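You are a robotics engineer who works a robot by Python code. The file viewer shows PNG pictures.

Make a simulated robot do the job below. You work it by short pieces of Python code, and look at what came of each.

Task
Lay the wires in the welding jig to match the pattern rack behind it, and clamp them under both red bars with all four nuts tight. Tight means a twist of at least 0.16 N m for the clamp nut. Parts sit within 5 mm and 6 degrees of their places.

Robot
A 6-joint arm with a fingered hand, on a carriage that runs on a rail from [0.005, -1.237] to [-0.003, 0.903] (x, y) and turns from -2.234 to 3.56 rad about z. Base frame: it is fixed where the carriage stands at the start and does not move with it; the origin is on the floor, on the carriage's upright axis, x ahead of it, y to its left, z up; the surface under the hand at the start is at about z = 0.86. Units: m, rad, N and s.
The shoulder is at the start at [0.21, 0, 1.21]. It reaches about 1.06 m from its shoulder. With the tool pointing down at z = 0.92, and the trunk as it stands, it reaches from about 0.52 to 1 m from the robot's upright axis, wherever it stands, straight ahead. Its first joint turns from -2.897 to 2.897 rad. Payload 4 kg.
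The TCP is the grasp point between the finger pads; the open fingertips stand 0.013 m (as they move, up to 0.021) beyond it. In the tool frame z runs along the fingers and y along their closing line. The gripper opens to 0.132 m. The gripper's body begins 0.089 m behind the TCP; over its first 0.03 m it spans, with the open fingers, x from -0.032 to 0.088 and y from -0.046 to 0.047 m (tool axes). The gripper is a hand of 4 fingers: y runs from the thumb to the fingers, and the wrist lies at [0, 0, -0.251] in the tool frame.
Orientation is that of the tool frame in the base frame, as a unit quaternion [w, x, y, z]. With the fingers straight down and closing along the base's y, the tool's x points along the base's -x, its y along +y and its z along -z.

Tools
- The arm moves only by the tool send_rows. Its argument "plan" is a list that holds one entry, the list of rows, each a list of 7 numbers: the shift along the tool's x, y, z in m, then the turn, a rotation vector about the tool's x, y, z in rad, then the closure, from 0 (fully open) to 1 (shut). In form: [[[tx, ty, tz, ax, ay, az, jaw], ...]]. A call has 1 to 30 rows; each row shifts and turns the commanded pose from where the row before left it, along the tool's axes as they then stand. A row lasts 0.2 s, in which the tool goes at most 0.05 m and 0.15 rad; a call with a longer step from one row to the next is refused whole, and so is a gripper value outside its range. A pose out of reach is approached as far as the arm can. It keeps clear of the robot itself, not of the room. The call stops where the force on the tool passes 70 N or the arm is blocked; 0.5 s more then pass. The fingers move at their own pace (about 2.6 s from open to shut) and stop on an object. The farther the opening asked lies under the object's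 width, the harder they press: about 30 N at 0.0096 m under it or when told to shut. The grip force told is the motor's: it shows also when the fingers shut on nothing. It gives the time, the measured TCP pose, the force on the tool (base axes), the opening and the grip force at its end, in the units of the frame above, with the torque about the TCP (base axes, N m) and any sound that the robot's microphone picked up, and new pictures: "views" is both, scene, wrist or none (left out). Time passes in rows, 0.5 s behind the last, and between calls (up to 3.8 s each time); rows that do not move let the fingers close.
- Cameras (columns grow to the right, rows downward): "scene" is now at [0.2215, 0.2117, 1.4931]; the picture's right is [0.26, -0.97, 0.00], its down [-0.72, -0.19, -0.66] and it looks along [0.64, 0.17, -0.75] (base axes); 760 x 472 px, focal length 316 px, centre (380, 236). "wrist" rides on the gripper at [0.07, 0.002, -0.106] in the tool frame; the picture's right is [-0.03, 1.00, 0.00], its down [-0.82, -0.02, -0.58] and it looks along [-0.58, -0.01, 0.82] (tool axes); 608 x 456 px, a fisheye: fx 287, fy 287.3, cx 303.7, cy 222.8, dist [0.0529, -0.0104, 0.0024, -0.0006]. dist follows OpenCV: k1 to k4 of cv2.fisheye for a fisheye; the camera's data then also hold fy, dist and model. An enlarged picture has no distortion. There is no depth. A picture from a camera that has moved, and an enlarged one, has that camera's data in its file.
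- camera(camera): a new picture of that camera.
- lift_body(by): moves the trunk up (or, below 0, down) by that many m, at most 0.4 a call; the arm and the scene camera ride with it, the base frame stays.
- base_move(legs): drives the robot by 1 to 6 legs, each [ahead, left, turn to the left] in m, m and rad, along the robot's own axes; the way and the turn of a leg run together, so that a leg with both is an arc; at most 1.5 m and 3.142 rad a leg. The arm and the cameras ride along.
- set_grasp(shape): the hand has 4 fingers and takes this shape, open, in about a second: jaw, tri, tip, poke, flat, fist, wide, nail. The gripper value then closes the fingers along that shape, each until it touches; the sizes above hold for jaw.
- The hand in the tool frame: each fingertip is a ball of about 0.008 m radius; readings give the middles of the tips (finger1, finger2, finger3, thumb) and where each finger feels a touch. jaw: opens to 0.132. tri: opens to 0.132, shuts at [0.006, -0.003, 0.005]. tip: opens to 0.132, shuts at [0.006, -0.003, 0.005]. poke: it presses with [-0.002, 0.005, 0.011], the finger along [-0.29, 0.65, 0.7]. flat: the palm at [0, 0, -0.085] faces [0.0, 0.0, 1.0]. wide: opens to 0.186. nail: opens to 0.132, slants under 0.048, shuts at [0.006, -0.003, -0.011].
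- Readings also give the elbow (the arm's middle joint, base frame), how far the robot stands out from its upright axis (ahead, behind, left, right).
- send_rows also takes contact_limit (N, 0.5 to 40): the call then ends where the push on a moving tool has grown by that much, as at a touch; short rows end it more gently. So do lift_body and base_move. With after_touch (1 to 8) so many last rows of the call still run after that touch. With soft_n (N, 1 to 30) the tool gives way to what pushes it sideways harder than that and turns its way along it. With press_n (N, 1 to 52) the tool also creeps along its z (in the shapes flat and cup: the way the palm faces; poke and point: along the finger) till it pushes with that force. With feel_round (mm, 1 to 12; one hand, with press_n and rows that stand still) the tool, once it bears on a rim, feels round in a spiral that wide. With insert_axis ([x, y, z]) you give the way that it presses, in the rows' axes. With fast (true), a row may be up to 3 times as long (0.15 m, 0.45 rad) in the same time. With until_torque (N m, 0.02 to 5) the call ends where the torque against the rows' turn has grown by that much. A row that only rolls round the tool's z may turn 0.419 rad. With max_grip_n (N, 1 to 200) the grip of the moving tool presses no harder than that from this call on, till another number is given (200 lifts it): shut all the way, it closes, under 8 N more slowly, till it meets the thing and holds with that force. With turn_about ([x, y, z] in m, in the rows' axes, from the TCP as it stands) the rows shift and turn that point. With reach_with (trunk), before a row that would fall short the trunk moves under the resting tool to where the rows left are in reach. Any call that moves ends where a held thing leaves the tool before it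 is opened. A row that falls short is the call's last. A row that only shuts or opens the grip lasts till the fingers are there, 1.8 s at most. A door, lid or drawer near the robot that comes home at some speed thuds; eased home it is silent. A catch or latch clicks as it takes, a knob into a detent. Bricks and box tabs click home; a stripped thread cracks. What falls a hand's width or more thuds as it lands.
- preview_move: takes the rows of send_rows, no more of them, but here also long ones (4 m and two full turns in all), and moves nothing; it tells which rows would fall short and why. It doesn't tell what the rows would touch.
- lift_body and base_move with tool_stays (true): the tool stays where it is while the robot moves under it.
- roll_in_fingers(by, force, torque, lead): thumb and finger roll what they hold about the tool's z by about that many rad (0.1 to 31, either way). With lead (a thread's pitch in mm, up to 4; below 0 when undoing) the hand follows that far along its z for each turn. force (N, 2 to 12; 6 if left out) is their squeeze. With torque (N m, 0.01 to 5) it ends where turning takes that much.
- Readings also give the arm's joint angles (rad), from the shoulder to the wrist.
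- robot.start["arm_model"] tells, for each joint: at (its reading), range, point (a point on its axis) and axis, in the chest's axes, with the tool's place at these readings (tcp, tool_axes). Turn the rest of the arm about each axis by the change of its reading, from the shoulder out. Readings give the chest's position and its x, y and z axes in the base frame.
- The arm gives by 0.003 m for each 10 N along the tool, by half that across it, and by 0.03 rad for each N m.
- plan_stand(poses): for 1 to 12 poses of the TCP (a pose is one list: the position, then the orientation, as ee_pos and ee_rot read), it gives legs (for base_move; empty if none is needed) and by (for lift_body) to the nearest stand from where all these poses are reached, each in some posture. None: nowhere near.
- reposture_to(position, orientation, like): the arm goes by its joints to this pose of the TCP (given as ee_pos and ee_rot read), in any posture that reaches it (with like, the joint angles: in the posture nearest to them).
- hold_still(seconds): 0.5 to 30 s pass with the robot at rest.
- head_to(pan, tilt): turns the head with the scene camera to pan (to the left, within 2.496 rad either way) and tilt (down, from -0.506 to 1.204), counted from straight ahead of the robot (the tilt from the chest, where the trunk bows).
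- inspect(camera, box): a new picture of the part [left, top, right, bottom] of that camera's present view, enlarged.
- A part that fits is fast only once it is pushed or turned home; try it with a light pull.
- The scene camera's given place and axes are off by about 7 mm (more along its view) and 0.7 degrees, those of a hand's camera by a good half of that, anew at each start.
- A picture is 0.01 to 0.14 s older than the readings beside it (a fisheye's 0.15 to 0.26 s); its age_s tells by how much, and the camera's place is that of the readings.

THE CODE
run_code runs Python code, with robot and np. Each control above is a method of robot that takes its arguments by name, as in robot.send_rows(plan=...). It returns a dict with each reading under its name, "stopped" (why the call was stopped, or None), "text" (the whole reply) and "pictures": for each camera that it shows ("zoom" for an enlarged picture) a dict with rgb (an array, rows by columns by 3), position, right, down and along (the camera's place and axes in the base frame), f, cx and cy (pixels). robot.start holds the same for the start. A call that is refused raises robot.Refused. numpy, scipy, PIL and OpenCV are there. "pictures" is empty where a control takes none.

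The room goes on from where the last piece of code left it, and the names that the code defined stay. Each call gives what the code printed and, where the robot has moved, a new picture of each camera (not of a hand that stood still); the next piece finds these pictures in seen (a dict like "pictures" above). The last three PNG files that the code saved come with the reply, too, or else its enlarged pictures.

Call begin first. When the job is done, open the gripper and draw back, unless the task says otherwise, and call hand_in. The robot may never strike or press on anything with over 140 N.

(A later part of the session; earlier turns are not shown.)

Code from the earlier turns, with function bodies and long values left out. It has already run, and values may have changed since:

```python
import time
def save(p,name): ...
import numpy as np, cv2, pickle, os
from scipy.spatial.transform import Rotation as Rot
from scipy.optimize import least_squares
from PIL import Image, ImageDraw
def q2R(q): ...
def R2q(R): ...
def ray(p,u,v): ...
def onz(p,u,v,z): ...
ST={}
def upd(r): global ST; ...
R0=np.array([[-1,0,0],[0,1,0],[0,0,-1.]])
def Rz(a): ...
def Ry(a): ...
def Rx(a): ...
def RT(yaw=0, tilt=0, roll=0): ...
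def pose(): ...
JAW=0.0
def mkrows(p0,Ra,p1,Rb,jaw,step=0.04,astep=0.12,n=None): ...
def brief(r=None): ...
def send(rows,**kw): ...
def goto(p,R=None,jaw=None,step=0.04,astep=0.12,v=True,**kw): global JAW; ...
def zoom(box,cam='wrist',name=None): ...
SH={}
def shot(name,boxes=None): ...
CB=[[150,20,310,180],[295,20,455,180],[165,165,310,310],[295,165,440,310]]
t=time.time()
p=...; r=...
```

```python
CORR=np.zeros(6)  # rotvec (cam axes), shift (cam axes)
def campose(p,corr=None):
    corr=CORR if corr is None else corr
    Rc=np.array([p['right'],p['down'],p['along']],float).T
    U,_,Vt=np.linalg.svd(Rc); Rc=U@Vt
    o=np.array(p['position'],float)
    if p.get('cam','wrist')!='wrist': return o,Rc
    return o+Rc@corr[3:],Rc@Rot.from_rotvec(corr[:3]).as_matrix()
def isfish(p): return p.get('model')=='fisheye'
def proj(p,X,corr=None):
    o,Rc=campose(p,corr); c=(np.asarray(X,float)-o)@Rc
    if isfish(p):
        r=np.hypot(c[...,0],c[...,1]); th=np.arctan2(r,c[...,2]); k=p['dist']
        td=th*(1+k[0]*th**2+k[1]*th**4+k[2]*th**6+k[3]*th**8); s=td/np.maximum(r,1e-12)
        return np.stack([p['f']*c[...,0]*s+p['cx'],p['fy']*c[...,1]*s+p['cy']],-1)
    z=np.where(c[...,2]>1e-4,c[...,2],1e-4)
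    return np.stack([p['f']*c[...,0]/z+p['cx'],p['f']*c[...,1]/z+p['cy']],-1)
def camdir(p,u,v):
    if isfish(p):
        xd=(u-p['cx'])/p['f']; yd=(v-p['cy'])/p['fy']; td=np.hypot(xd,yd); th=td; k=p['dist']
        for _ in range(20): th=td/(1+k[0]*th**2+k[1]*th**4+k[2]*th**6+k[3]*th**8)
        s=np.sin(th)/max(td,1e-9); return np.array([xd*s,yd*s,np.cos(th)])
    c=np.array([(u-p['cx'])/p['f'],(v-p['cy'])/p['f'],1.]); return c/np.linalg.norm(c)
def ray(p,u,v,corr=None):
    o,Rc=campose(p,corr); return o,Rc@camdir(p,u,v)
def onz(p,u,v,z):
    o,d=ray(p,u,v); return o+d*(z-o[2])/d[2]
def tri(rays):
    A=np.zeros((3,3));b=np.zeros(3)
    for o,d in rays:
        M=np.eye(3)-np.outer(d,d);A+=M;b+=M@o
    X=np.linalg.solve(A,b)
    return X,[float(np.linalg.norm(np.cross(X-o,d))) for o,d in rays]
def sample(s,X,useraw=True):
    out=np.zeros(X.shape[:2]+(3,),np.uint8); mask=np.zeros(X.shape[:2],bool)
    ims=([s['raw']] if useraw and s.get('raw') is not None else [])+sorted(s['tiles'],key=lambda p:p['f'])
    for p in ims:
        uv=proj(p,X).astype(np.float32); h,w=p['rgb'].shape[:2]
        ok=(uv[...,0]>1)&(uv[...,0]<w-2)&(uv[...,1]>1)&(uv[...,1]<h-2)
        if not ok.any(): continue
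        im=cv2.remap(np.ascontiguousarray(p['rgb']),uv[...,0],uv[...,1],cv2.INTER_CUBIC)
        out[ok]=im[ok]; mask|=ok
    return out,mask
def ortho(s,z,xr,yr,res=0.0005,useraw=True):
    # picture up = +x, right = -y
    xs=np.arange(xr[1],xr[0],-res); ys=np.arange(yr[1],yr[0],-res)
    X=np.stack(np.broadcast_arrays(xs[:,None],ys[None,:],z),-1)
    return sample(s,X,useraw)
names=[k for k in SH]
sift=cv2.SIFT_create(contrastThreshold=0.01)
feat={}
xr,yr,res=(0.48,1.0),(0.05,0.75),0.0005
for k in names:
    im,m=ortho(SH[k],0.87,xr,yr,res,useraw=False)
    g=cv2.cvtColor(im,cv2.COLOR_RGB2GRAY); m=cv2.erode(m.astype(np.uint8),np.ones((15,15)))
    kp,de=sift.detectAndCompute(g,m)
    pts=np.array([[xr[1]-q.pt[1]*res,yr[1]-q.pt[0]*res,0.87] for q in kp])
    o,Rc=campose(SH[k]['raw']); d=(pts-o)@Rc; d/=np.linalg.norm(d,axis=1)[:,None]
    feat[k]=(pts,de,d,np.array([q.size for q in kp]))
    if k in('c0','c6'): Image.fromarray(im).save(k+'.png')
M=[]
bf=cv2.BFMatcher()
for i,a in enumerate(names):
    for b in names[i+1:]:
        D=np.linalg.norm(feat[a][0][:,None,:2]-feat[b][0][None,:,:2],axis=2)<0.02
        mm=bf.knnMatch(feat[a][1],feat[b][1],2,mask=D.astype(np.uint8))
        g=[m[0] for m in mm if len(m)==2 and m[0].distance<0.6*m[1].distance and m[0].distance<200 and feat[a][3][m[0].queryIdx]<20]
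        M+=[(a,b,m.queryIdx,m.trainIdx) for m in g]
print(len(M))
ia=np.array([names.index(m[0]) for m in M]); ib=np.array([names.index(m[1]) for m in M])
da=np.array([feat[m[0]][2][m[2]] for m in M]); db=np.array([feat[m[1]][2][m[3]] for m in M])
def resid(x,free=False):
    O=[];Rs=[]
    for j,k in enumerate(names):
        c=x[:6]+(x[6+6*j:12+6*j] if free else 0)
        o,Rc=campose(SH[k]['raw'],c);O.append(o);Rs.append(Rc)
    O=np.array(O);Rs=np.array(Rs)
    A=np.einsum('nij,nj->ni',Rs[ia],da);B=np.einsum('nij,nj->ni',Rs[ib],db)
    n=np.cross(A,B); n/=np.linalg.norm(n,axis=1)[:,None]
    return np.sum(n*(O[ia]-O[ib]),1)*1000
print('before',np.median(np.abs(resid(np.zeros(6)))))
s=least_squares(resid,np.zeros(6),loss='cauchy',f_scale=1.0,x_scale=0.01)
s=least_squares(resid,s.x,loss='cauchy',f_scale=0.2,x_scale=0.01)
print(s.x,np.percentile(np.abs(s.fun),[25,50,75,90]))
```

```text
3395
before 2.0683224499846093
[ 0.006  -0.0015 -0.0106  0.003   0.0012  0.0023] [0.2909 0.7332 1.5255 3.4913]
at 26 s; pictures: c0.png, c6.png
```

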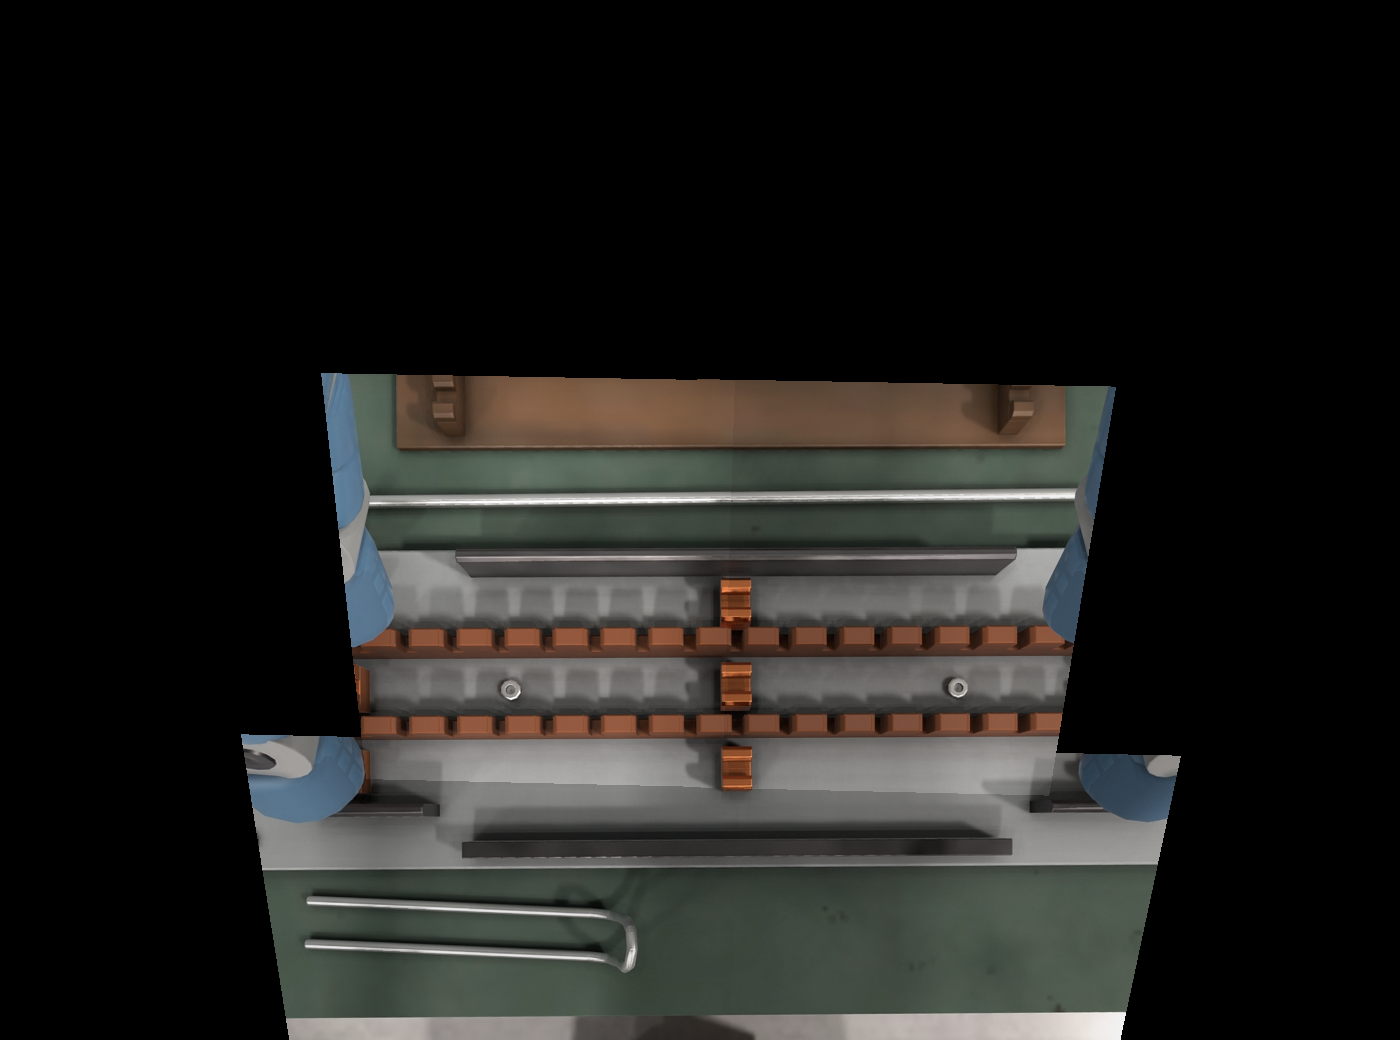

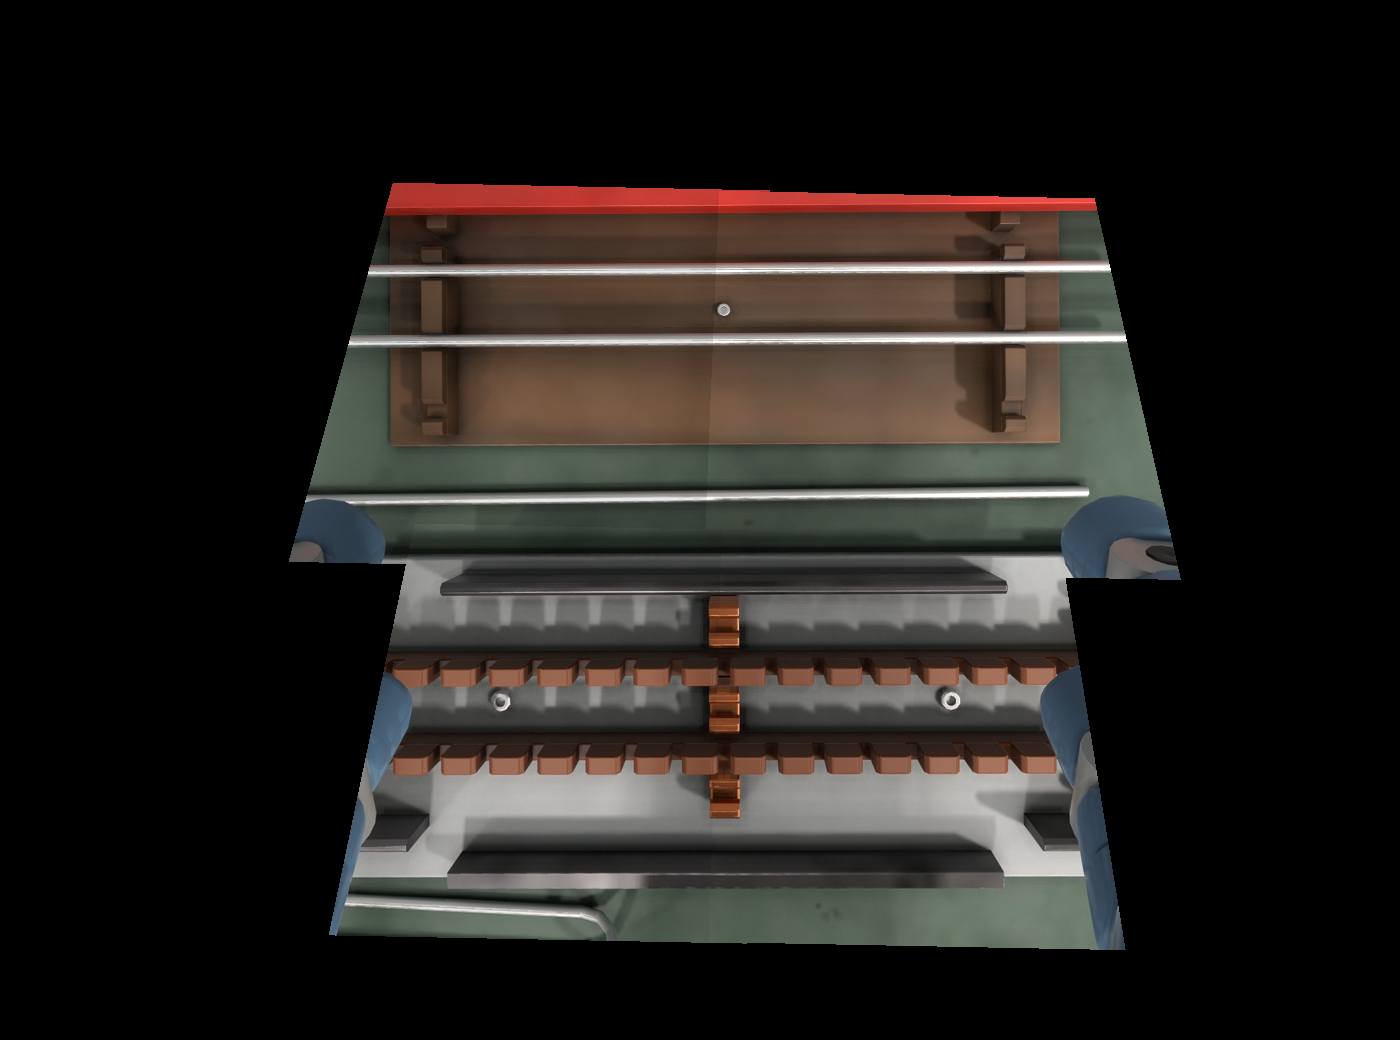

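```python
def res2(x):
    pr=x[6:].reshape(-1,6)/np.array([0.0015]*3+[0.0008]*3)
    return np.concatenate([resid(x,True)*W,pr.ravel()])
x=np.concatenate([s.x,np.zeros(6*len(names))])
for sc in (1.0,0.5,0.3,0.2,0.15,0.15):
    e=resid(x,True); W=1/np.sqrt(1+(e/sc)**2)/ (sc*2)
    x=least_squares(res2,x,x_scale=0.001).x
e=resid(x,True); print(x[:6],np.percentile(np.abs(e),[25,50,75,90]))
print(x[6:].reshape(-1,6)*1000)
XBA=x.copy()
# nominal camera in tool
Ts=[];Rs=[]
for k in names:
    w=SH[k]['raw']; o,Rc=campose(w,np.zeros(6)); Ts.append(w['ee_R'].T@(o-w['ee_pos'])); Rs.append(w['ee_R'].T@Rc)
TC=np.mean(Ts,0); RC=Rot.from_matrix(np.array(Rs)).mean().as_matrix(); print(TC,RC)
for j,k in enumerate(names):
    w=SH[k]['raw']; o,Rc=campose(w,x[6+6*j:12+6*j]); Rt=Rc@RC.T; pt=o-Rt@TC
    o0,Rc0=campose(w,np.zeros(6)); Rt0=Rc0@RC.T; pt0=o0-Rt0@TC
    print(k,'ee-true',(w['ee_pos']-pt)*1000,Rot.from_matrix(w['ee_R']@Rt.T).as_rotvec()*1000,'cam-true',(pt0-pt)*1000,Rot.from_matrix(Rt0@Rt.T).as_rotvec()*1000)
```

```text
[ 0.003  -0.0054  0.0002  0.0037  0.001   0.007 ] [0.0786 0.1963 0.4834 3.4055]
[[-0.7997 -0.6401  0.7308 -0.166   0.5544 -0.8448]
 [ 0.8787  0.6061 -0.6153 -0.6401 -0.1856 -1.4905]
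 [-0.487   1.1702 -0.1883  0.9053  0.4337  0.5204]
 [-1.38    0.3977 -0.6494 -0.6814  0.9474  2.2996]
 [-0.8832 -1.8351  0.9275 -0.3587 -0.0158 -0.4205]
 [ 0.4364  1.2325  0.493   0.9382 -0.8318 -0.5587]
 [ 1.0633  0.0989 -0.0594 -0.451   0.0966 -0.4323]
 [-0.5596  0.0268 -0.222   0.7621  0.4429  0.1731]
 [ 1.7312 -1.057  -0.4169 -0.3083 -1.4417  0.7537]]
[ 0.0699  0.0018 -0.1062] [[-0.0247 -0.8158 -0.5778]
 [ 0.9997 -0.0202 -0.0142]
 [-0.0001 -0.578   0.8161]]
c0 ee-true [-1.0756  0.0993 -0.1031] [ 2.8067 -0.0964  1.0444] cam-true [-0.4081  0.2453 -0.9855] [0.4465 0.797  0.8653]
c1 ee-true [-0.5175 -0.5604  0.4717] [2.4249 2.2748 1.715 ] cam-true [ 1.1193  0.535  -1.0499] [-0.1619 -0.877  -0.8501]
c2 ee-true [ 0.9979 -0.9818  0.6084] [-0.4589 -0.2809 -0.0527] cam-true [ 0.1659 -1.2031  0.3911] [-1.142  -0.2943 -0.5011]
c3 ee-true [-0.3763  0.5469  0.1248] [-3.1609  2.0706  0.2488] cam-true [-0.7087  1.6569  1.9312] [ 0.8427  1.1109 -0.7351]
c4 ee-true [-0.0422 -0.3075 -0.6982] [-0.8849  0.0621 -1.8167] cam-true [ 0.5836 -0.1066 -0.4208] [ 0.8588 -1.2819  1.6208]
c5 ee-true [ 0.2963 -0.238   0.0257] [ 1.1626 -2.079  -1.6061] cam-true [-1.4645  0.126  -0.3797] [0.6419 1.2108 0.2729]
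c6 ee-true [ 0.4628 -0.0666 -0.8376] [ 2.9852  1.3288 -1.7999] cam-true [-0.1987 -0.4343 -0.396 ] [ 0.0935  1.0617 -0.0893]
c7 ee-true [ 1.683  -1.764  -0.4805] [ 0.8219 -1.2773  1.4592] cam-true [0.5402 0.7539 0.1385] [-0.0016 -0.5578 -0.228 ]
c8 ee-true [-0.4602 -4.0278  0.0395] [-2.8881 -2.6695  0.8457] cam-true [ 0.4133 -1.6665  0.7529] [-1.7612 -1.0178 -0.388 ]
at 26 s; pictures: none, as the robot has not moved
```

```python
for i in range(3):
    r=upd(robot.hold_still(seconds=0.5)); w=robot.camera(camera='wrist')['pictures']['wrist']
    print(r['ee_pos'],r['ee_rot'],r['joint angles'],r['chest position'],w['position'],w['along'],q2R(r['ee_rot']).T@(w['position']-r['ee_pos']))
for i in range(4):
    r=send([[0,0,0,0,0,0,0]],views='wrist'); w=r['pictures']['wrist']
    print(r['ee_pos'],r['ee_rot'],r['joint angles'],r['chest position'],w['position'],w['along'],q2R(r['ee_rot']).T@(w['position']-r['ee_pos']))
for i in range(6):
    r=send([[0,0,0.003*(-1)**i,0,0,0,0],[0,0,0,0,0,0,0]],views='wrist'); w=r['pictures']['wrist']
    print(r['ee_pos'],r['ee_rot'],r['joint angles'],r['chest position'],w['position'],w['along'],q2R(r['ee_rot']).T@(w['position']-r['ee_pos']))
```

```text
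[0.6994, 0.3391, 1.1006] [-0.21, 0.676, 0.673, 0.213] [0.394, 0.522, 0.0, 1.88, 0.642, 1.091, -0.792] [0.2079, 0.3976, 1.2096] [0.7018 0.3384 1.2281] [-0.0123 -0.0072 -0.9999] [ 0.0722  0.0028 -0.1051]
[0.6994, 0.3392, 1.1005] [-0.21, 0.676, 0.673, 0.213] [0.394, 0.522, 0.0, 1.88, 0.642, 1.091, -0.792] [0.2079, 0.3977, 1.2096] [0.7018 0.3384 1.2281] [-0.0123 -0.0072 -0.9999] [ 0.0722  0.0028 -0.1052]
[0.6994, 0.3392, 1.1005] [-0.21, 0.676, 0.673, 0.213] [0.394, 0.522, 0.0, 1.88, 0.642, 1.091, -0.792] [0.2079, 0.3976, 1.2096] [0.7018 0.3384 1.2281] [-0.0123 -0.0072 -0.9999] [ 0.0722  0.0028 -0.1052]
[0.6994, 0.3392, 1.1005] [-0.21, 0.676, 0.673, 0.213] [0.394, 0.522, 0.0, 1.88, 0.642, 1.091, -0.792] [0.2079, 0.3976, 1.2096] [0.7018 0.3384 1.2281] [-0.0123 -0.0072 -0.9999] [ 0.0722  0.0028 -0.1052]
[0.6994, 0.3392, 1.1005] [-0.21, 0.676, 0.673, 0.213] [0.394, 0.522, 0.0, 1.88, 0.642, 1.091, -0.792] [0.2079, 0.3976, 1.2096] [0.7018 0.3384 1.2281] [-0.0123 -0.0072 -0.9999] [ 0.0722  0.0028 -0.1052]
[0.6994, 0.3391, 1.1005] [-0.21, 0.676, 0.673, 0.213] [0.394, 0.522, 0.0, 1.88, 0.642, 1.091, -0.792] [0.2079, 0.3976, 1.2096] [0.7018 0.3384 1.2281] [-0.0123 -0.0072 -0.9999] [ 0.0723  0.0028 -0.1051]
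[0.6994, 0.3391, 1.1005] [-0.21, 0.676, 0.673, 0.213] [0.394, 0.522, 0.0, 1.88, 0.642, 1.091, -0.792] [0.2079, 0.3976, 1.2096] [0.7018 0.3384 1.2281] [-0.0123 -0.0072 -0.9999] [ 0.0723  0.0028 -0.1051]
[0.6994, 0.3423, 1.0984] [-0.21, 0.676, 0.673, 0.213] [0.391, 0.525, 0.0, 1.883, 0.646, 1.086, -0.794] [0.2079, 0.3976, 1.2096] [0.7021 0.3393 1.2258] [-0.0124 -0.0068 -0.9999] [ 0.0703  0.0031 -0.1063]
[0.7001, 0.3403, 1.1004] [-0.21, 0.676, 0.673, 0.213] [0.393, 0.522, 0.0, 1.88, 0.642, 1.091, -0.792] [0.2079, 0.3977, 1.2096] [0.7003 0.3377 1.2276] [-0.0117 -0.0065 -0.9999] [ 0.0705  0.0006 -0.1059]
[0.7, 0.3424, 1.0983] [-0.21, 0.676, 0.673, 0.213] [0.391, 0.524, 0.0, 1.885, 0.646, 1.084, -0.794] [0.2079, 0.3977, 1.2096] [0.7009 0.3403 1.2248] [-0.0119 -0.0073 -0.9999] [ 0.0705  0.0013 -0.105 ]
[0.6991, 0.3422, 1.0997] [-0.21, 0.676, 0.673, 0.213] [0.393, 0.52, 0.0, 1.883, 0.644, 1.087, -0.792] [0.2079, 0.3977, 1.2096] [0.7007 0.338  1.2279] [-0.0112 -0.0093 -0.9999] [ 0.0698  0.002  -0.1076]
[0.699, 0.3434, 1.0971] [-0.21, 0.676, 0.673, 0.213] [0.391, 0.525, 0.0, 1.885, 0.646, 1.084, -0.796] [0.2079, 0.3976, 1.2096] [0.7013 0.3402 1.2248] [-0.011  -0.0067 -0.9999] [ 0.0703  0.0027 -0.1067]
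[0.6986, 0.3417, 1.0998] [-0.21, 0.676, 0.673, 0.213] [0.394, 0.522, 0.0, 1.883, 0.642, 1.087, -0.794] [0.2078, 0.3976, 1.2096] [0.7003 0.3368 1.2267] [-0.0119 -0.0082 -0.9999] [ 0.0684  0.0021 -0.107 ]
at 32 s; pictures: scene, wrist
```

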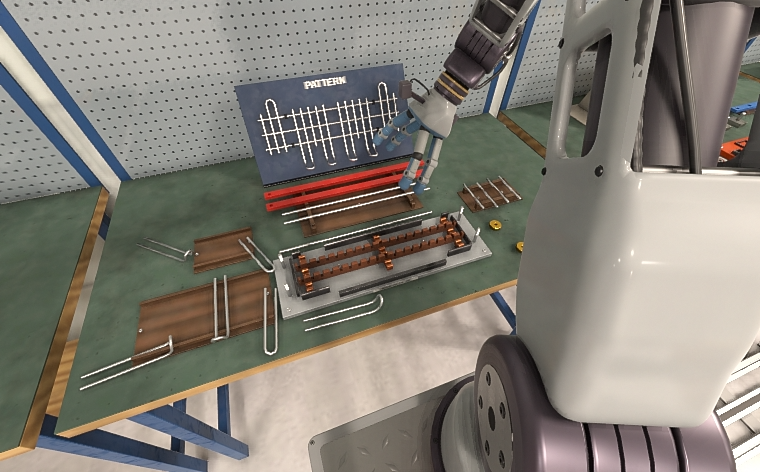

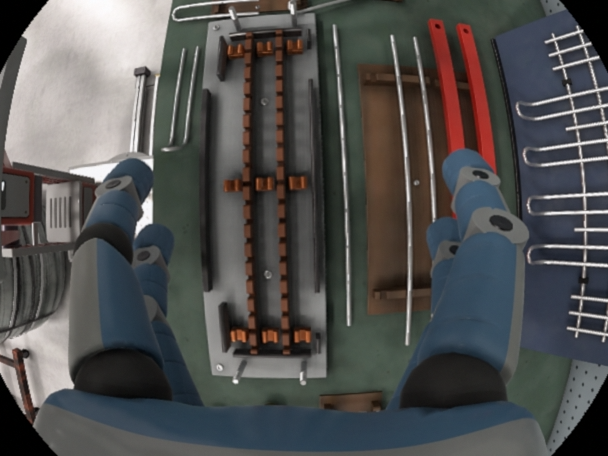

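```python
from scipy.sparse import lil_matrix
def features(s,xr,yr,z=0.868,res=0.0004):
    im,m=ortho(s,z,xr,yr,res,useraw=False)
    g=cv2.cvtColor(im,cv2.COLOR_RGB2GRAY)
    blue=(im[...,2].astype(int)>im[...,0].astype(int)+25)
    m=m&~cv2.dilate(blue.astype(np.uint8),np.ones((25,25))).astype(bool)
    m=cv2.erode(m.astype(np.uint8),np.ones((25,25)))
    kp,de=cv2.SIFT_create(contrastThreshold=0.008).detectAndCompute(g,m)
    pts=np.array([[xr[1]-(q.pt[1]-0.25)*res,yr[1]-(q.pt[0]-0.25)*res,z] for q in kp])
    o,Rc=campose(s['raw']); d=(pts-o)@Rc; d/=np.linalg.norm(d,axis=1)[:,None]
    col=np.array([im[int(q.pt[1]),int(q.pt[0])] for q in kp]).astype(int)
    return pts,de,d,np.array([q.size for q in kp]),col
CORR=np.zeros(6)
feat={k:features(SH[k],xr,yr) for k in names}
def match(names,rad=0.016):
    M=[]
    for i,a in enumerate(names):
        for b in names[i+1:]:
            D=np.linalg.norm(feat[a][0][:,None,:2]-feat[b][0][None,:,:2],axis=2)<rad
            mm=bf.knnMatch(feat[a][1],feat[b][1],2,mask=D.astype(np.uint8))
            M+=[(a,b,m[0].queryIdx,m[0].trainIdx) for m in mm if len(m)==2 and m[0].distance<0.6*m[1].distance and m[0].distance<170 and feat[a][3][m[0].queryIdx]<25]
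    return M
M=match(names)
ia=np.array([names.index(m[0]) for m in M]); ib=np.array([names.index(m[1]) for m in M])
da=np.array([feat[m[0]][2][m[2]] for m in M]); db=np.array([feat[m[1]][2][m[3]] for m in M])
col=np.array([feat[m[0]][4][m[2]] for m in M]); green=(col[:,1]>col[:,0]+10)&(col[:,1]>col[:,2]+5)
print(len(M),green.sum())
def geom(x):
    O=[];Rs=[]
    for j,k in enumerate(names):
        o,Rc=campose(SH[k]['raw'],x[:6]+x[7+6*j:13+6*j]);O.append(o);Rs.append(Rc)
    O=np.array(O);Rs=np.array(Rs)
    A=np.einsum('nij,nj->ni',Rs[ia],da);B=np.einsum('nij,nj->ni',Rs[ib],db)
    n=np.cross(A,B); sn=np.linalg.norm(n,axis=1); n/=sn[:,None]
    b=O[ib]-O[ia]; ta=np.sum(np.cross(b,B)*n,1)/sn; 
    e=np.sum(n*b,1)/np.maximum(np.abs(ta),0.1)*0.33*1000
    za=O[ia][:,2]+ta*A[:,2]
    return e,(za-x[6])*sn*1000,za
x=np.zeros(7+6*len(names)); x[6]=0.86
def res3(x):
    e,ez,_=geom(x)
    pr=x[7:].reshape(-1,6)/np.array([0.001]*3+[0.0007]*3)
    return np.concatenate([e*W,(ez*W2)[green],pr.ravel()])
for sc in (3,1.5,1.0,0.5,0.3,0.2,0.15,0.15,0.1):
    e,ez,za=geom(x); W=1/(1+(e/sc)**2)/(sc*2); W2=W/(1+(ez/sc/1.5)**2)
    x=least_squares(res3,x,x_scale=0.001).x
e,ez,za=geom(x); print(x[:7],np.percentile(np.abs(e),[25,50,75,90]),np.percentile(np.abs(ez[green]),[25,50,75,90]))
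print(x[7:].reshape(-1,6)*1000)
print(np.histogram(za[np.abs(e)<0.15],bins=np.arange(0.85,0.92,0.002))[0])
```

```text
4031 135
[ 0.0031 -0.0059 -0.0007  0.0041 -0.0001  0.0031  0.8613] [0.0887 0.238  0.7185 4.9186] [0.1254 0.325  0.8704 2.8838]
[[-0.1316 -0.076   0.3414  0.1925 -0.2004 -0.9917]
 [-0.003   0.5814 -0.5756 -0.0266  0.5397 -0.707 ]
 [-0.2659  0.311  -0.203   0.5593  0.1122  0.1798]
 [-0.3395  0.2442 -0.4432 -0.1174  0.3542  1.7149]
 [ 0.0073 -1.3325  0.8098 -0.9193  0.1907 -0.3138]
 [ 0.3135  0.7166  0.6407  0.6305 -0.9881 -0.4224]
 [ 0.4154  0.2697 -0.0608 -0.6278 -0.4362  0.0516]
 [-0.059  -0.1408 -0.1322  0.6437  0.1246  0.2423]
 [ 0.0627 -0.5737 -0.377  -0.3348  0.3034  0.2462]]
[  0   0   1   0  12  56  49  33  12  11  92 608 183  46  37  46  18  21  14  11   7  36  62  93  33   0   2   0   0   0   0   0   0   0   0]
at 32 s; pictures: none, as the robot has not moved
```

```python
CORR=x[:6].copy(); ZT=0.861
EST={'p':None,'R':None,'var':1.0}
def meas(r):
    p=np.array(r['ee_pos']);R=q2R(r['ee_rot'])
    w=r.get('pictures',{}).get('wrist')
    if w is None: w=robot.camera(camera='wrist')['pictures']['wrist']
    o,Rc=campose(w,np.zeros(6)); R2=Rc@RC.T; p2=o-R2@TC
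    Rm=R@Rot.from_rotvec(0.6*Rot.from_matrix(R.T@R2).as_rotvec()).as_matrix()
    return (p+p2)/2,Rm
def fuse(r,pp=None,Rp=None,q=0.02):
    pm,Rm=meas(r)
    if pp is None or r['stopped'] or np.linalg.norm(pm-pp)>0.0025 or Rot.from_matrix(Rp.T@Rm).magnitude()>0.012:
        EST.update(p=pm,R=Rm,var=1.0); return
    v=EST['var']+q; k=v/(v+1)
    EST.update(p=pp+k*(pm-pp),R=Rp@Rot.from_rotvec(k*Rot.from_matrix(Rp.T@Rm).as_rotvec()).as_matrix(),var=v*(1-k))
def pose(): return EST['p'].copy(),EST['R'].copy()
def send(rows,**kw):
    p,R=pose(); L=0
    for w in rows:
        p=p+R@np.array(w[:3]); R=R@Rot.from_rotvec(w[3:6]).as_matrix(); L+=np.linalg.norm(w[:3])+0.2*np.linalg.norm(w[3:6])
    r=upd(robot.send_rows(plan=[rows],**kw))
    if any(k in kw for k in('press_n','soft_n','turn_about','feel_round')): fuse(r)
    elif L<1e-9 and not r['stopped']: pass
    else: fuse(r,p,R,q=0.02+min(L*2,0.5))
    return r
def still(s=0.5): return upd(robot.hold_still(seconds=s))
def brief(r=None):
    r=r or ST
    p,R=pose()
    e=Rot.from_matrix(R@R0.T).as_euler('ZYX',degrees=True)
    known=('t','ee_pos','ee_rot','contact_force','wrist_torque','gripper_width','grasp_force','shape','fingertips','joint angles','elbow','trunk travel left (down, up)','robot x, y, heading','stands out','chest position','chest axes','head pan, tilt','text','stopped','pictures',"joints allow a turn about the tool's z of")
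    print('t%.0f p'%r['t'],p,'ypr',np.round(e,1),'F',r['contact_force'],'T',r['wrist_torque'],'w',r['gripper_width'],'g',r['grasp_force'],'stop:',r['stopped'], {k:v for k,v in r.items() if k not in known})
fuse(still())
def fixcam(w):
    # use the filtered tool pose for the camera's nominal pose
    p,R=pose(); w['cam']='wrist'; w['read']=(w['position'],w['right'],w['down'],w['along'])
    Rc=R@RC; w['position']=p+R@TC; w['right'],w['down'],w['along']=Rc.T; w['ee_pos']=p; w['ee_R']=R
    return w
def zoom(box,cam='wrist',name=None):
    p=robot.inspect(camera=cam,box=[int(b) for b in box])['pictures']['zoom']; p['cam']=cam
    if cam=='wrist': fixcam(p)
    if name: save(p,name)
    return p
def boxat(w,X,half):
    X=np.array(X,float); u,v=proj(w,X); d=np.linalg.norm(X-campose(w)[0]); h=max(40,half/d*290)
    u=np.clip(u,h,608-h); v=np.clip(v,min(h,228),max(456-h,228))
    return [u-h,max(0,v-h),u+h,min(456,v+h)]
def shot(name,boxes=None,pts=None,half=0.05):
    w=fixcam(robot.camera(camera='wrist')['pictures']['wrist'])
    boxes=list(boxes or [])+[boxat(w,X,half) for X in (pts if pts is not None else [])]
    SH[name]=dict(raw=w,tiles=[zoom(b) for b in boxes]); return SH[name]
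def gridimg(s,z,xr,yr,res=0.0002,name='a.png',g=0.01,marks=(),gain=1.0):
    im,m=ortho(s,z,xr,yr,res); im=np.clip(im*gain,0,255).astype(np.uint8); I=Image.fromarray(im); D=ImageDraw.Draw(I,'RGBA')
    for xx in np.arange(np.ceil(xr[0]/g)*g,xr[1],g):
        v=(xr[1]-xx)/res; D.line([0,v,10,v],fill=(255,255,0,255)); D.text((12,v-5),'%.0f'%(xx*1000),fill=(255,255,0,255))
        for yy in np.arange(np.ceil(yr[0]/g)*g,yr[1],g):
            u=(yr[1]-yy)/res; D.point([u,v],fill=(255,255,0,255)); D.point([u+1,v],fill=(255,255,0,255))
    for yy in np.arange(np.ceil(yr[0]/g)*g,yr[1],g):
        u=(yr[1]-yy)/res; D.line([u,0,u,10],fill=(255,255,0,255)); D.text((u-8,12),'%.0f'%(yy*1000),fill=(255,255,0,255))
    for X in marks:
        X=np.array(X,float)
        if len(X)==3:
            o=campose(s['raw'])[0]; X=o+(X-o)*(z-o[2])/(X[2]-o[2])
        u=(yr[1]-X[1])/res; v=(xr[1]-X[0])/res; D.line([u-5,v,u+5,v],fill=(0,255,255,255)); D.line([u,v-5,u,v+5],fill=(0,255,255,255))
    I.save(name); return I
def look(cx,cy,cz=1.14,yaw=0,tilt=30,**kw):
    R=RT(yaw,tilt); return goto(np.array([cx,cy,cz])-R@TC,R,**kw)
for nm,yy in (('jR',0.20),('jM',0.385),('jL',0.57)):
    look(0.655,yy,1.15); still()
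    shot(nm,pts=[[0.655+a,yy+b,0.88] for a in(-0.05,0.05) for b in(-0.055,0.055)],half=0.065)
    gridimg(SH[nm],0.896,(0.56,0.76),(yy-0.11,yy+0.11),name=nm+'.png')
```

```text
t36 p [0.6631 0.1992 1.0233] ypr [ 0.3 30.1  0.3] F [0.3, 0.1, -0.4] T [-0.01, 0.03, 0.02] w 0.1317 g 0.0 stop: None {}
t38 p [0.6628 0.3835 1.0226] ypr [ 0.1 30.1  0. ] F [0.8, -0.1, -0.1] T [-0.02, -0.03, 0.02] w 0.1317 g 0.0 stop: None {}
t40 p [0.6626 0.5676 1.0239] ypr [ 0.1 30.1 -0. ] F [0.5, 0.0, 0.1] T [0.01, 0.0, -0.01] w 0.1317 g 0.0 stop: None {}
at 40 s; pictures: scene, wrist, jR.png, jM.png, jL.png
```

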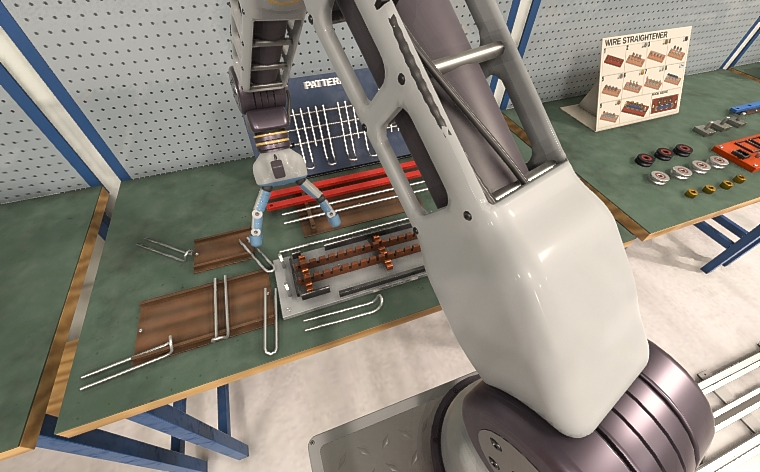

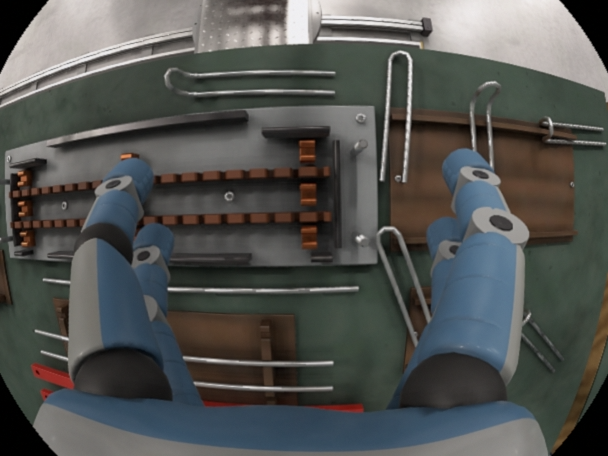

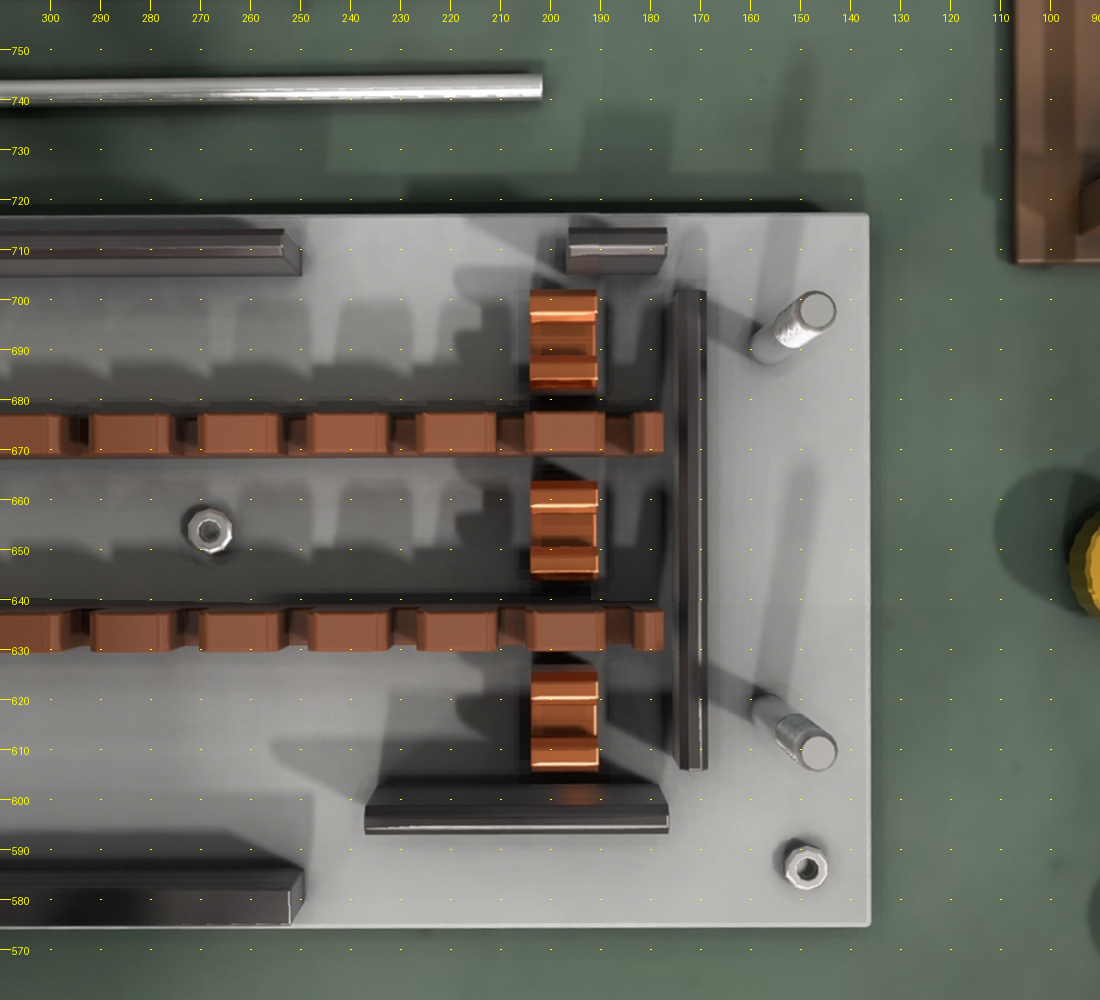

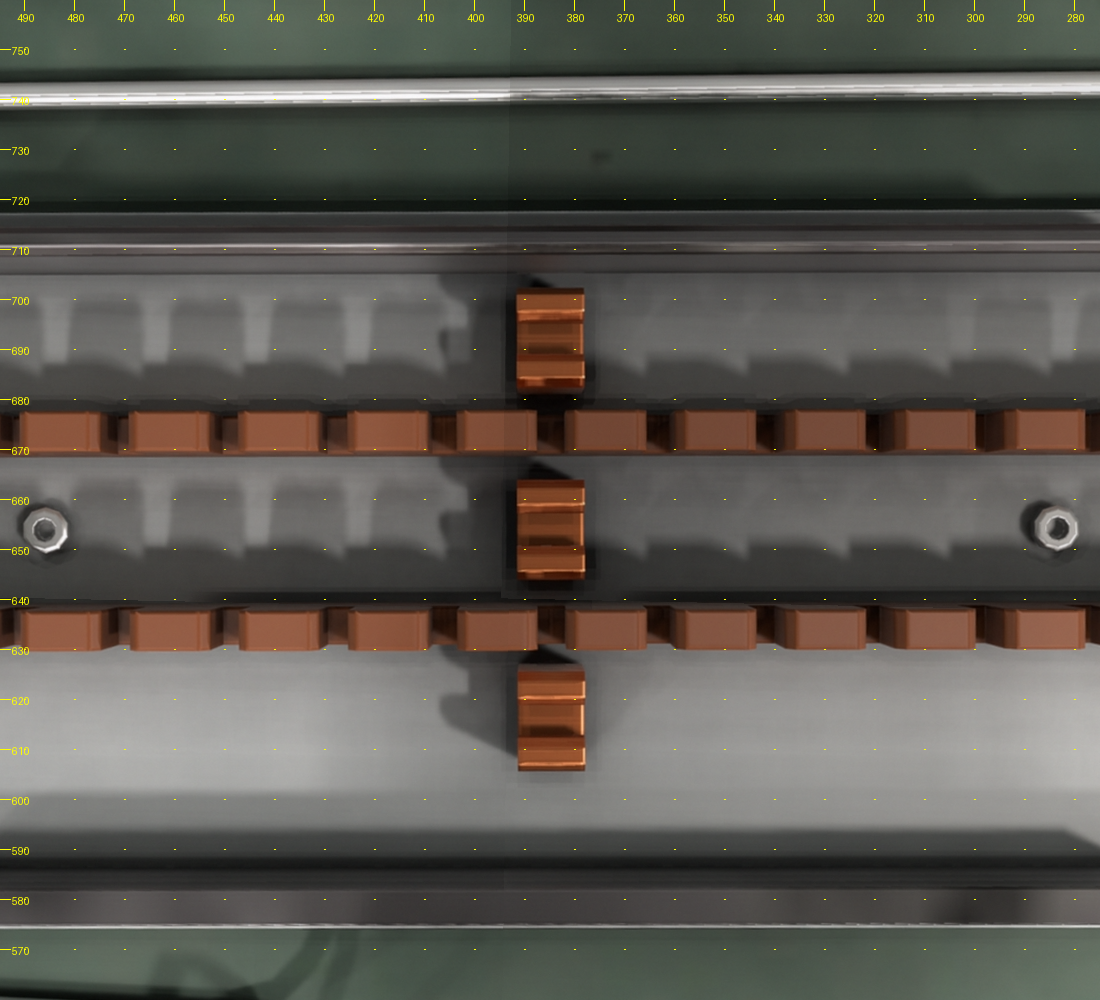

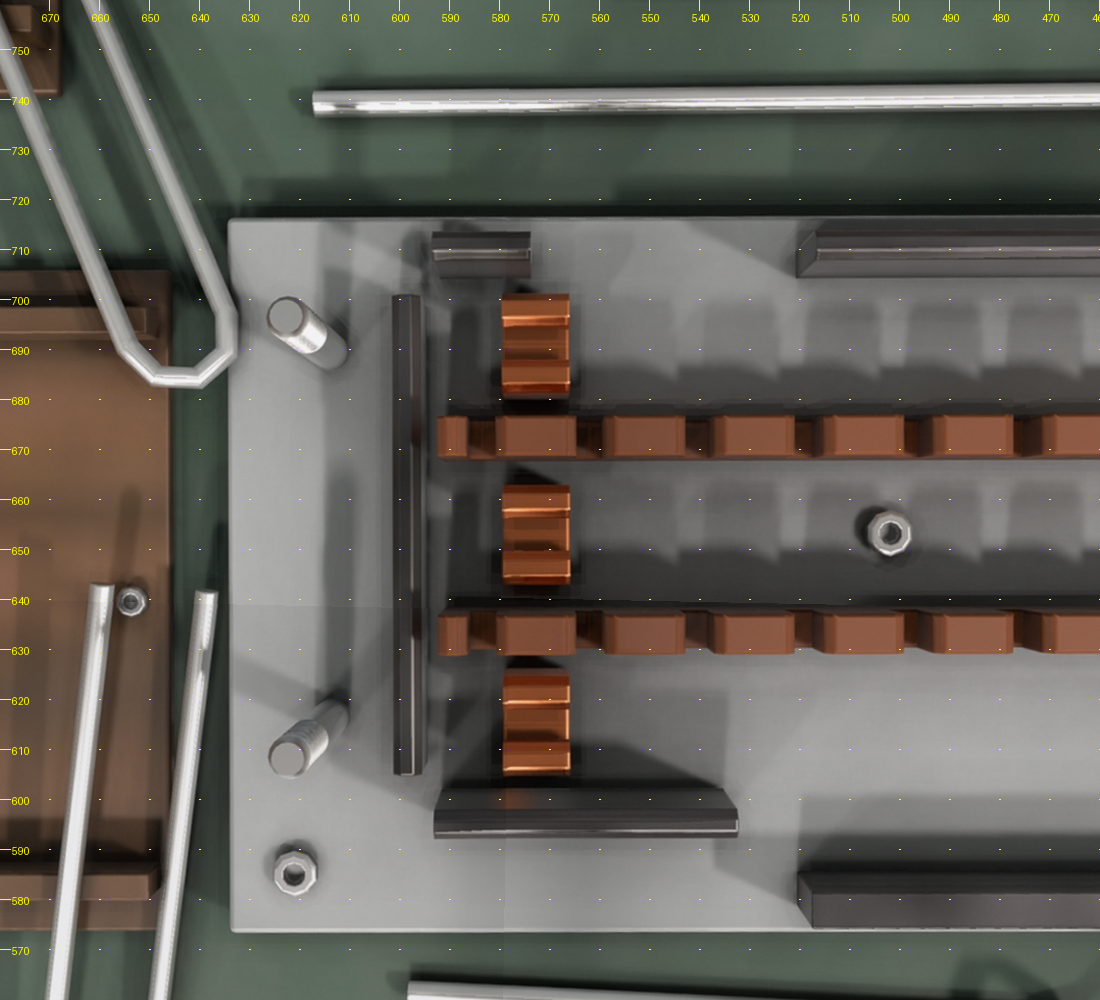

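```python
look(0.60,0.70,1.16); still()
shot('h1',pts=[[0.60+a,0.70+b,0.87] for a in(-0.06,0.06) for b in(-0.06,0.06)],half=0.075)
gridimg(SH['h1'],0.875,(0.47,0.73),(0.60,0.84),res=0.00025,name='a.png')
look(0.76,0.74,1.16); still()
shot('h2',pts=[[0.77+a,0.74+b,0.87] for a in(-0.06,0.06) for b in(-0.06,0.06)],half=0.075)
gridimg(SH['h2'],0.875,(0.66,0.92),(0.60,0.88),res=0.00025,name='b.png')
print(ST['joint angles'])
```

```text
t42 p [0.6074 0.6979 1.0329] ypr [ 0.1 29.9 -0.1] F [-0.3, 0.2, 0.8] T [0.02, 0.02, 0.03] w 0.1317 g 0.1 stop: None {}
t44 p [0.7678 0.7356 1.0353] ypr [-0.3 29.9 -0.2] F [-0.1, 1.0, 0.3] T [0.01, -0.01, 0.02] w 0.1317 g 0.0 stop: None {}
[-0.456, 1.121, 0.0, 0.84, 0.225, 1.653, -1.141]
at 44 s; pictures: scene, wrist, a.png, b.png
```

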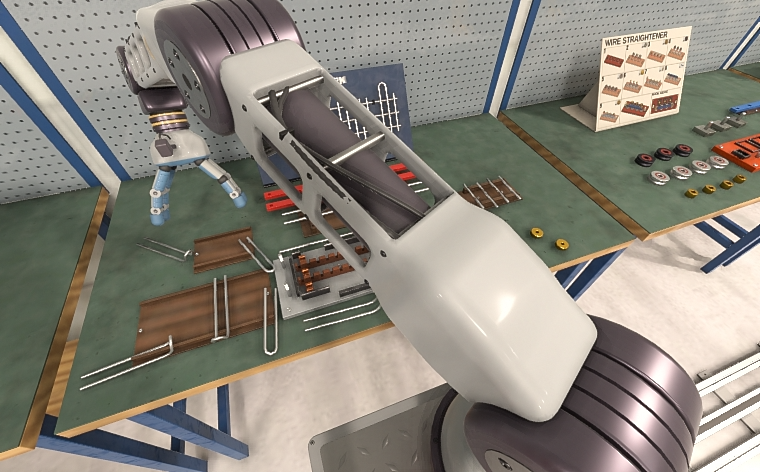

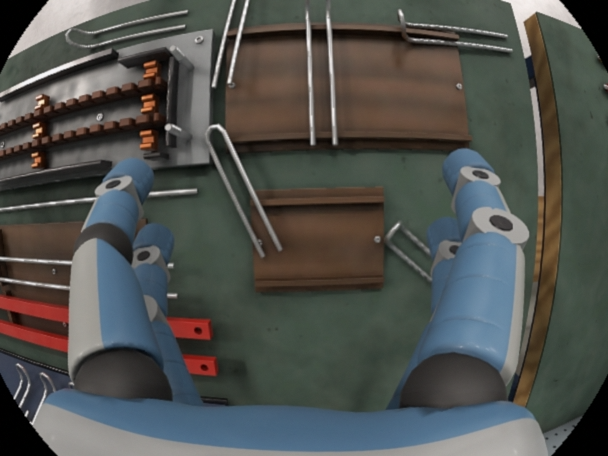

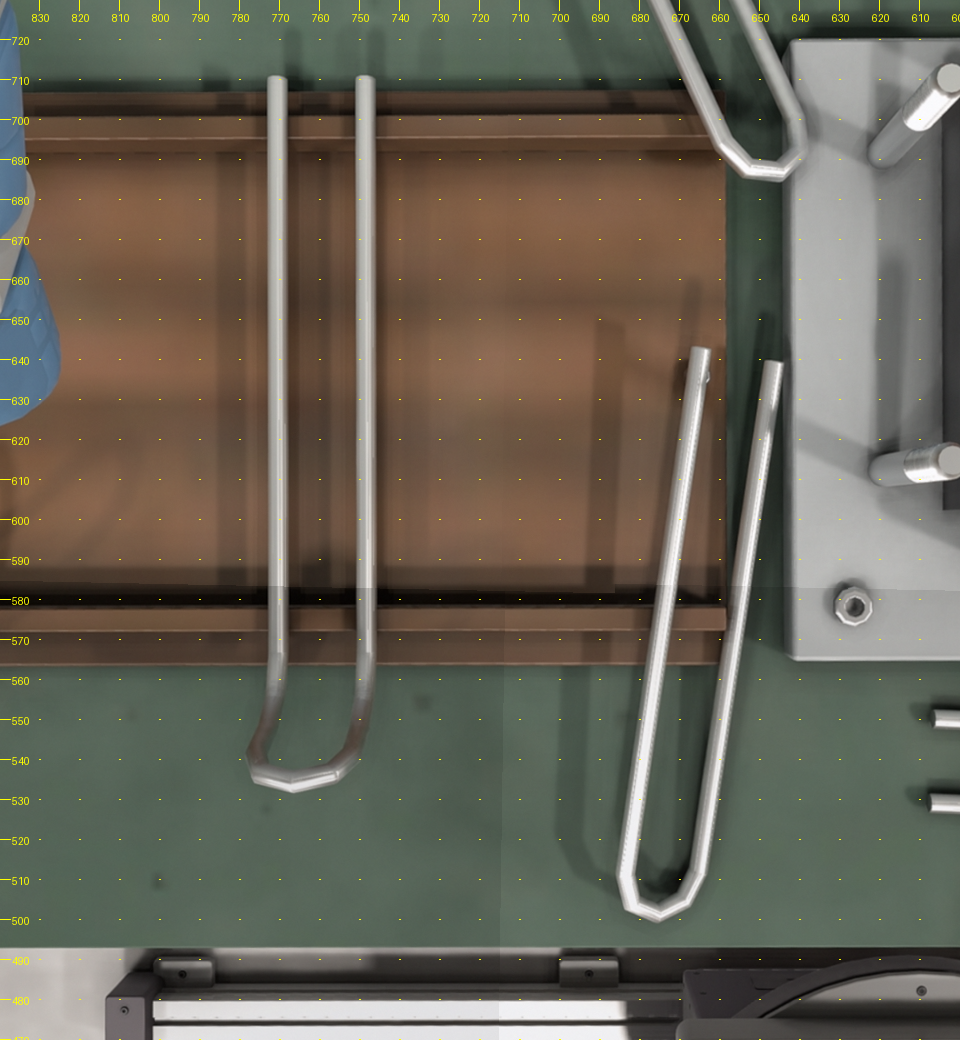

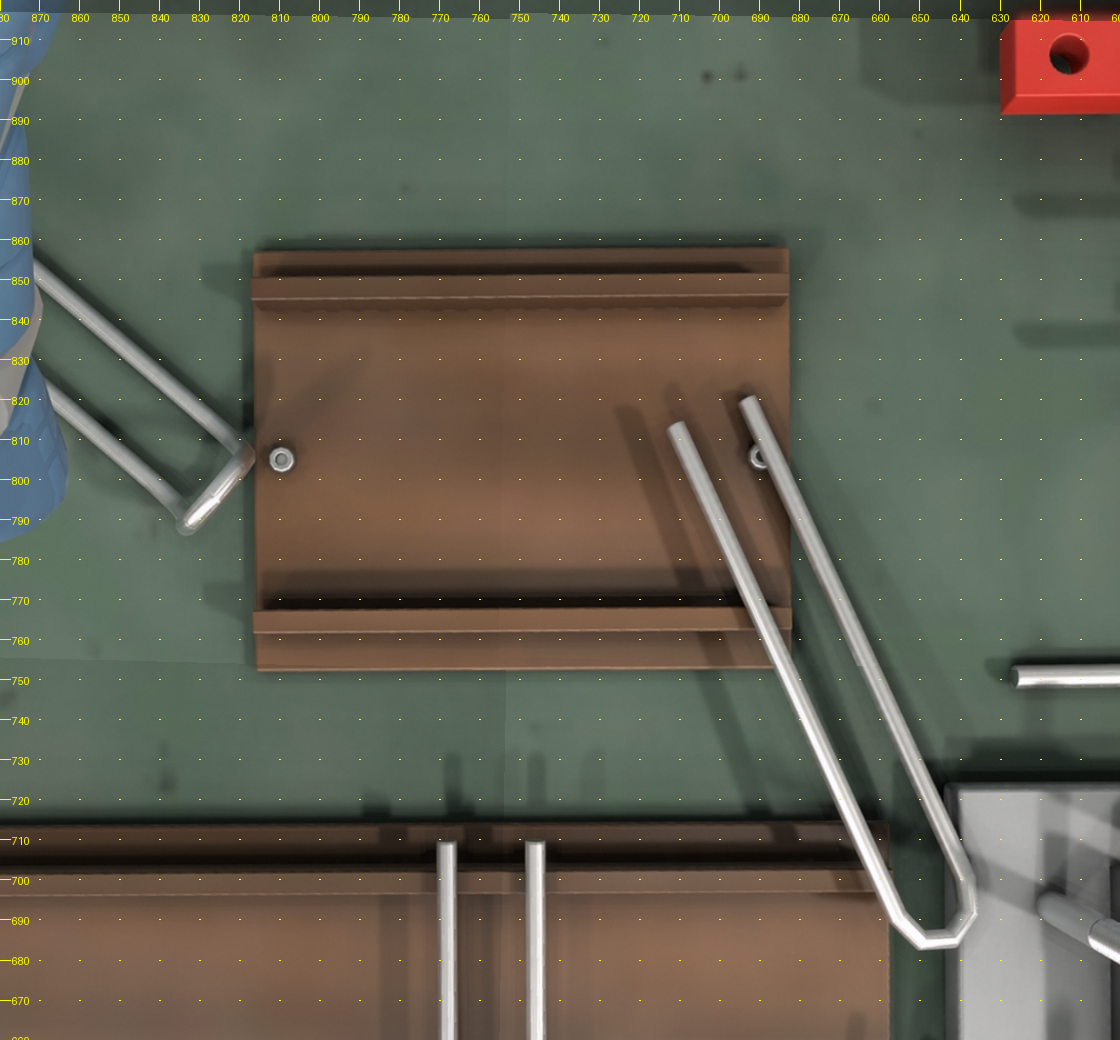

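```python
def base(dy):
    r=upd(robot.base_move(legs=[[0,float(dy),0]])); fuse(r); brief(r); print(r['robot x, y, heading']); return r
def baseto(y):
    return base(y-ST['robot x, y, heading'][1])
look(0.66,0.50,1.18)
baseto(0.8)
look(0.58,0.93,1.16); still()
shot('h3',pts=[[0.58+a,0.93+b,0.87] for a in(-0.05,0.05) for b in(-0.06,0.06)],half=0.075)
gridimg(SH['h3'],0.868,(0.47,0.67),(0.80,1.08),res=0.00025,name='a.png')
look(0.82,0.89,1.16,tilt=20); still()
shot('h4',pts=[[0.84+a,0.89+b,0.87] for a in(-0.05,0.05) for b in(-0.05,0.05)],half=0.07)
gridimg(SH['h4'],0.864,(0.74,0.98),(0.77,1.03),res=0.00025,name='b.png')
print(ST['joint angles'])
```

```text
t46 p [0.6678 0.5004 1.0475] ypr [ 0.3 30.1  0.5] F [0.7, -0.1, 0.7] T [-0.03, -0.01, -0.01] w 0.1317 g 0.1 stop: None {}
t48 p [0.6662 0.9018 1.0471] ypr [ 0.3 30.1  0.4] F [-0.8, 0.4, -0.2] T [-0.02, 0.01, 0.02] w 0.1317 g 0.0 stop: None {}
[-0.0014, 0.7965, 0.007]
t49 p [0.587  0.9282 1.0327] ypr [-0.1 30.1 -0.2] F [0.0, -0.3, -0.1] T [-0.02, -0.02, 0.01] w 0.1317 g 0.1 stop: None {}
t52 p [0.8476 0.8902 1.0365] ypr [ 0.  19.8  0.1] F [0.0, 0.1, 0.3] T [-0.01, -0.03, 0.0] w 0.1317 g 0.2 stop: None {}
[-0.122, 0.995, 0.0, 1.044, 0.044, 1.447, -1.459]
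at 53 s; pictures: scene, wrist, a.png, b.png
```

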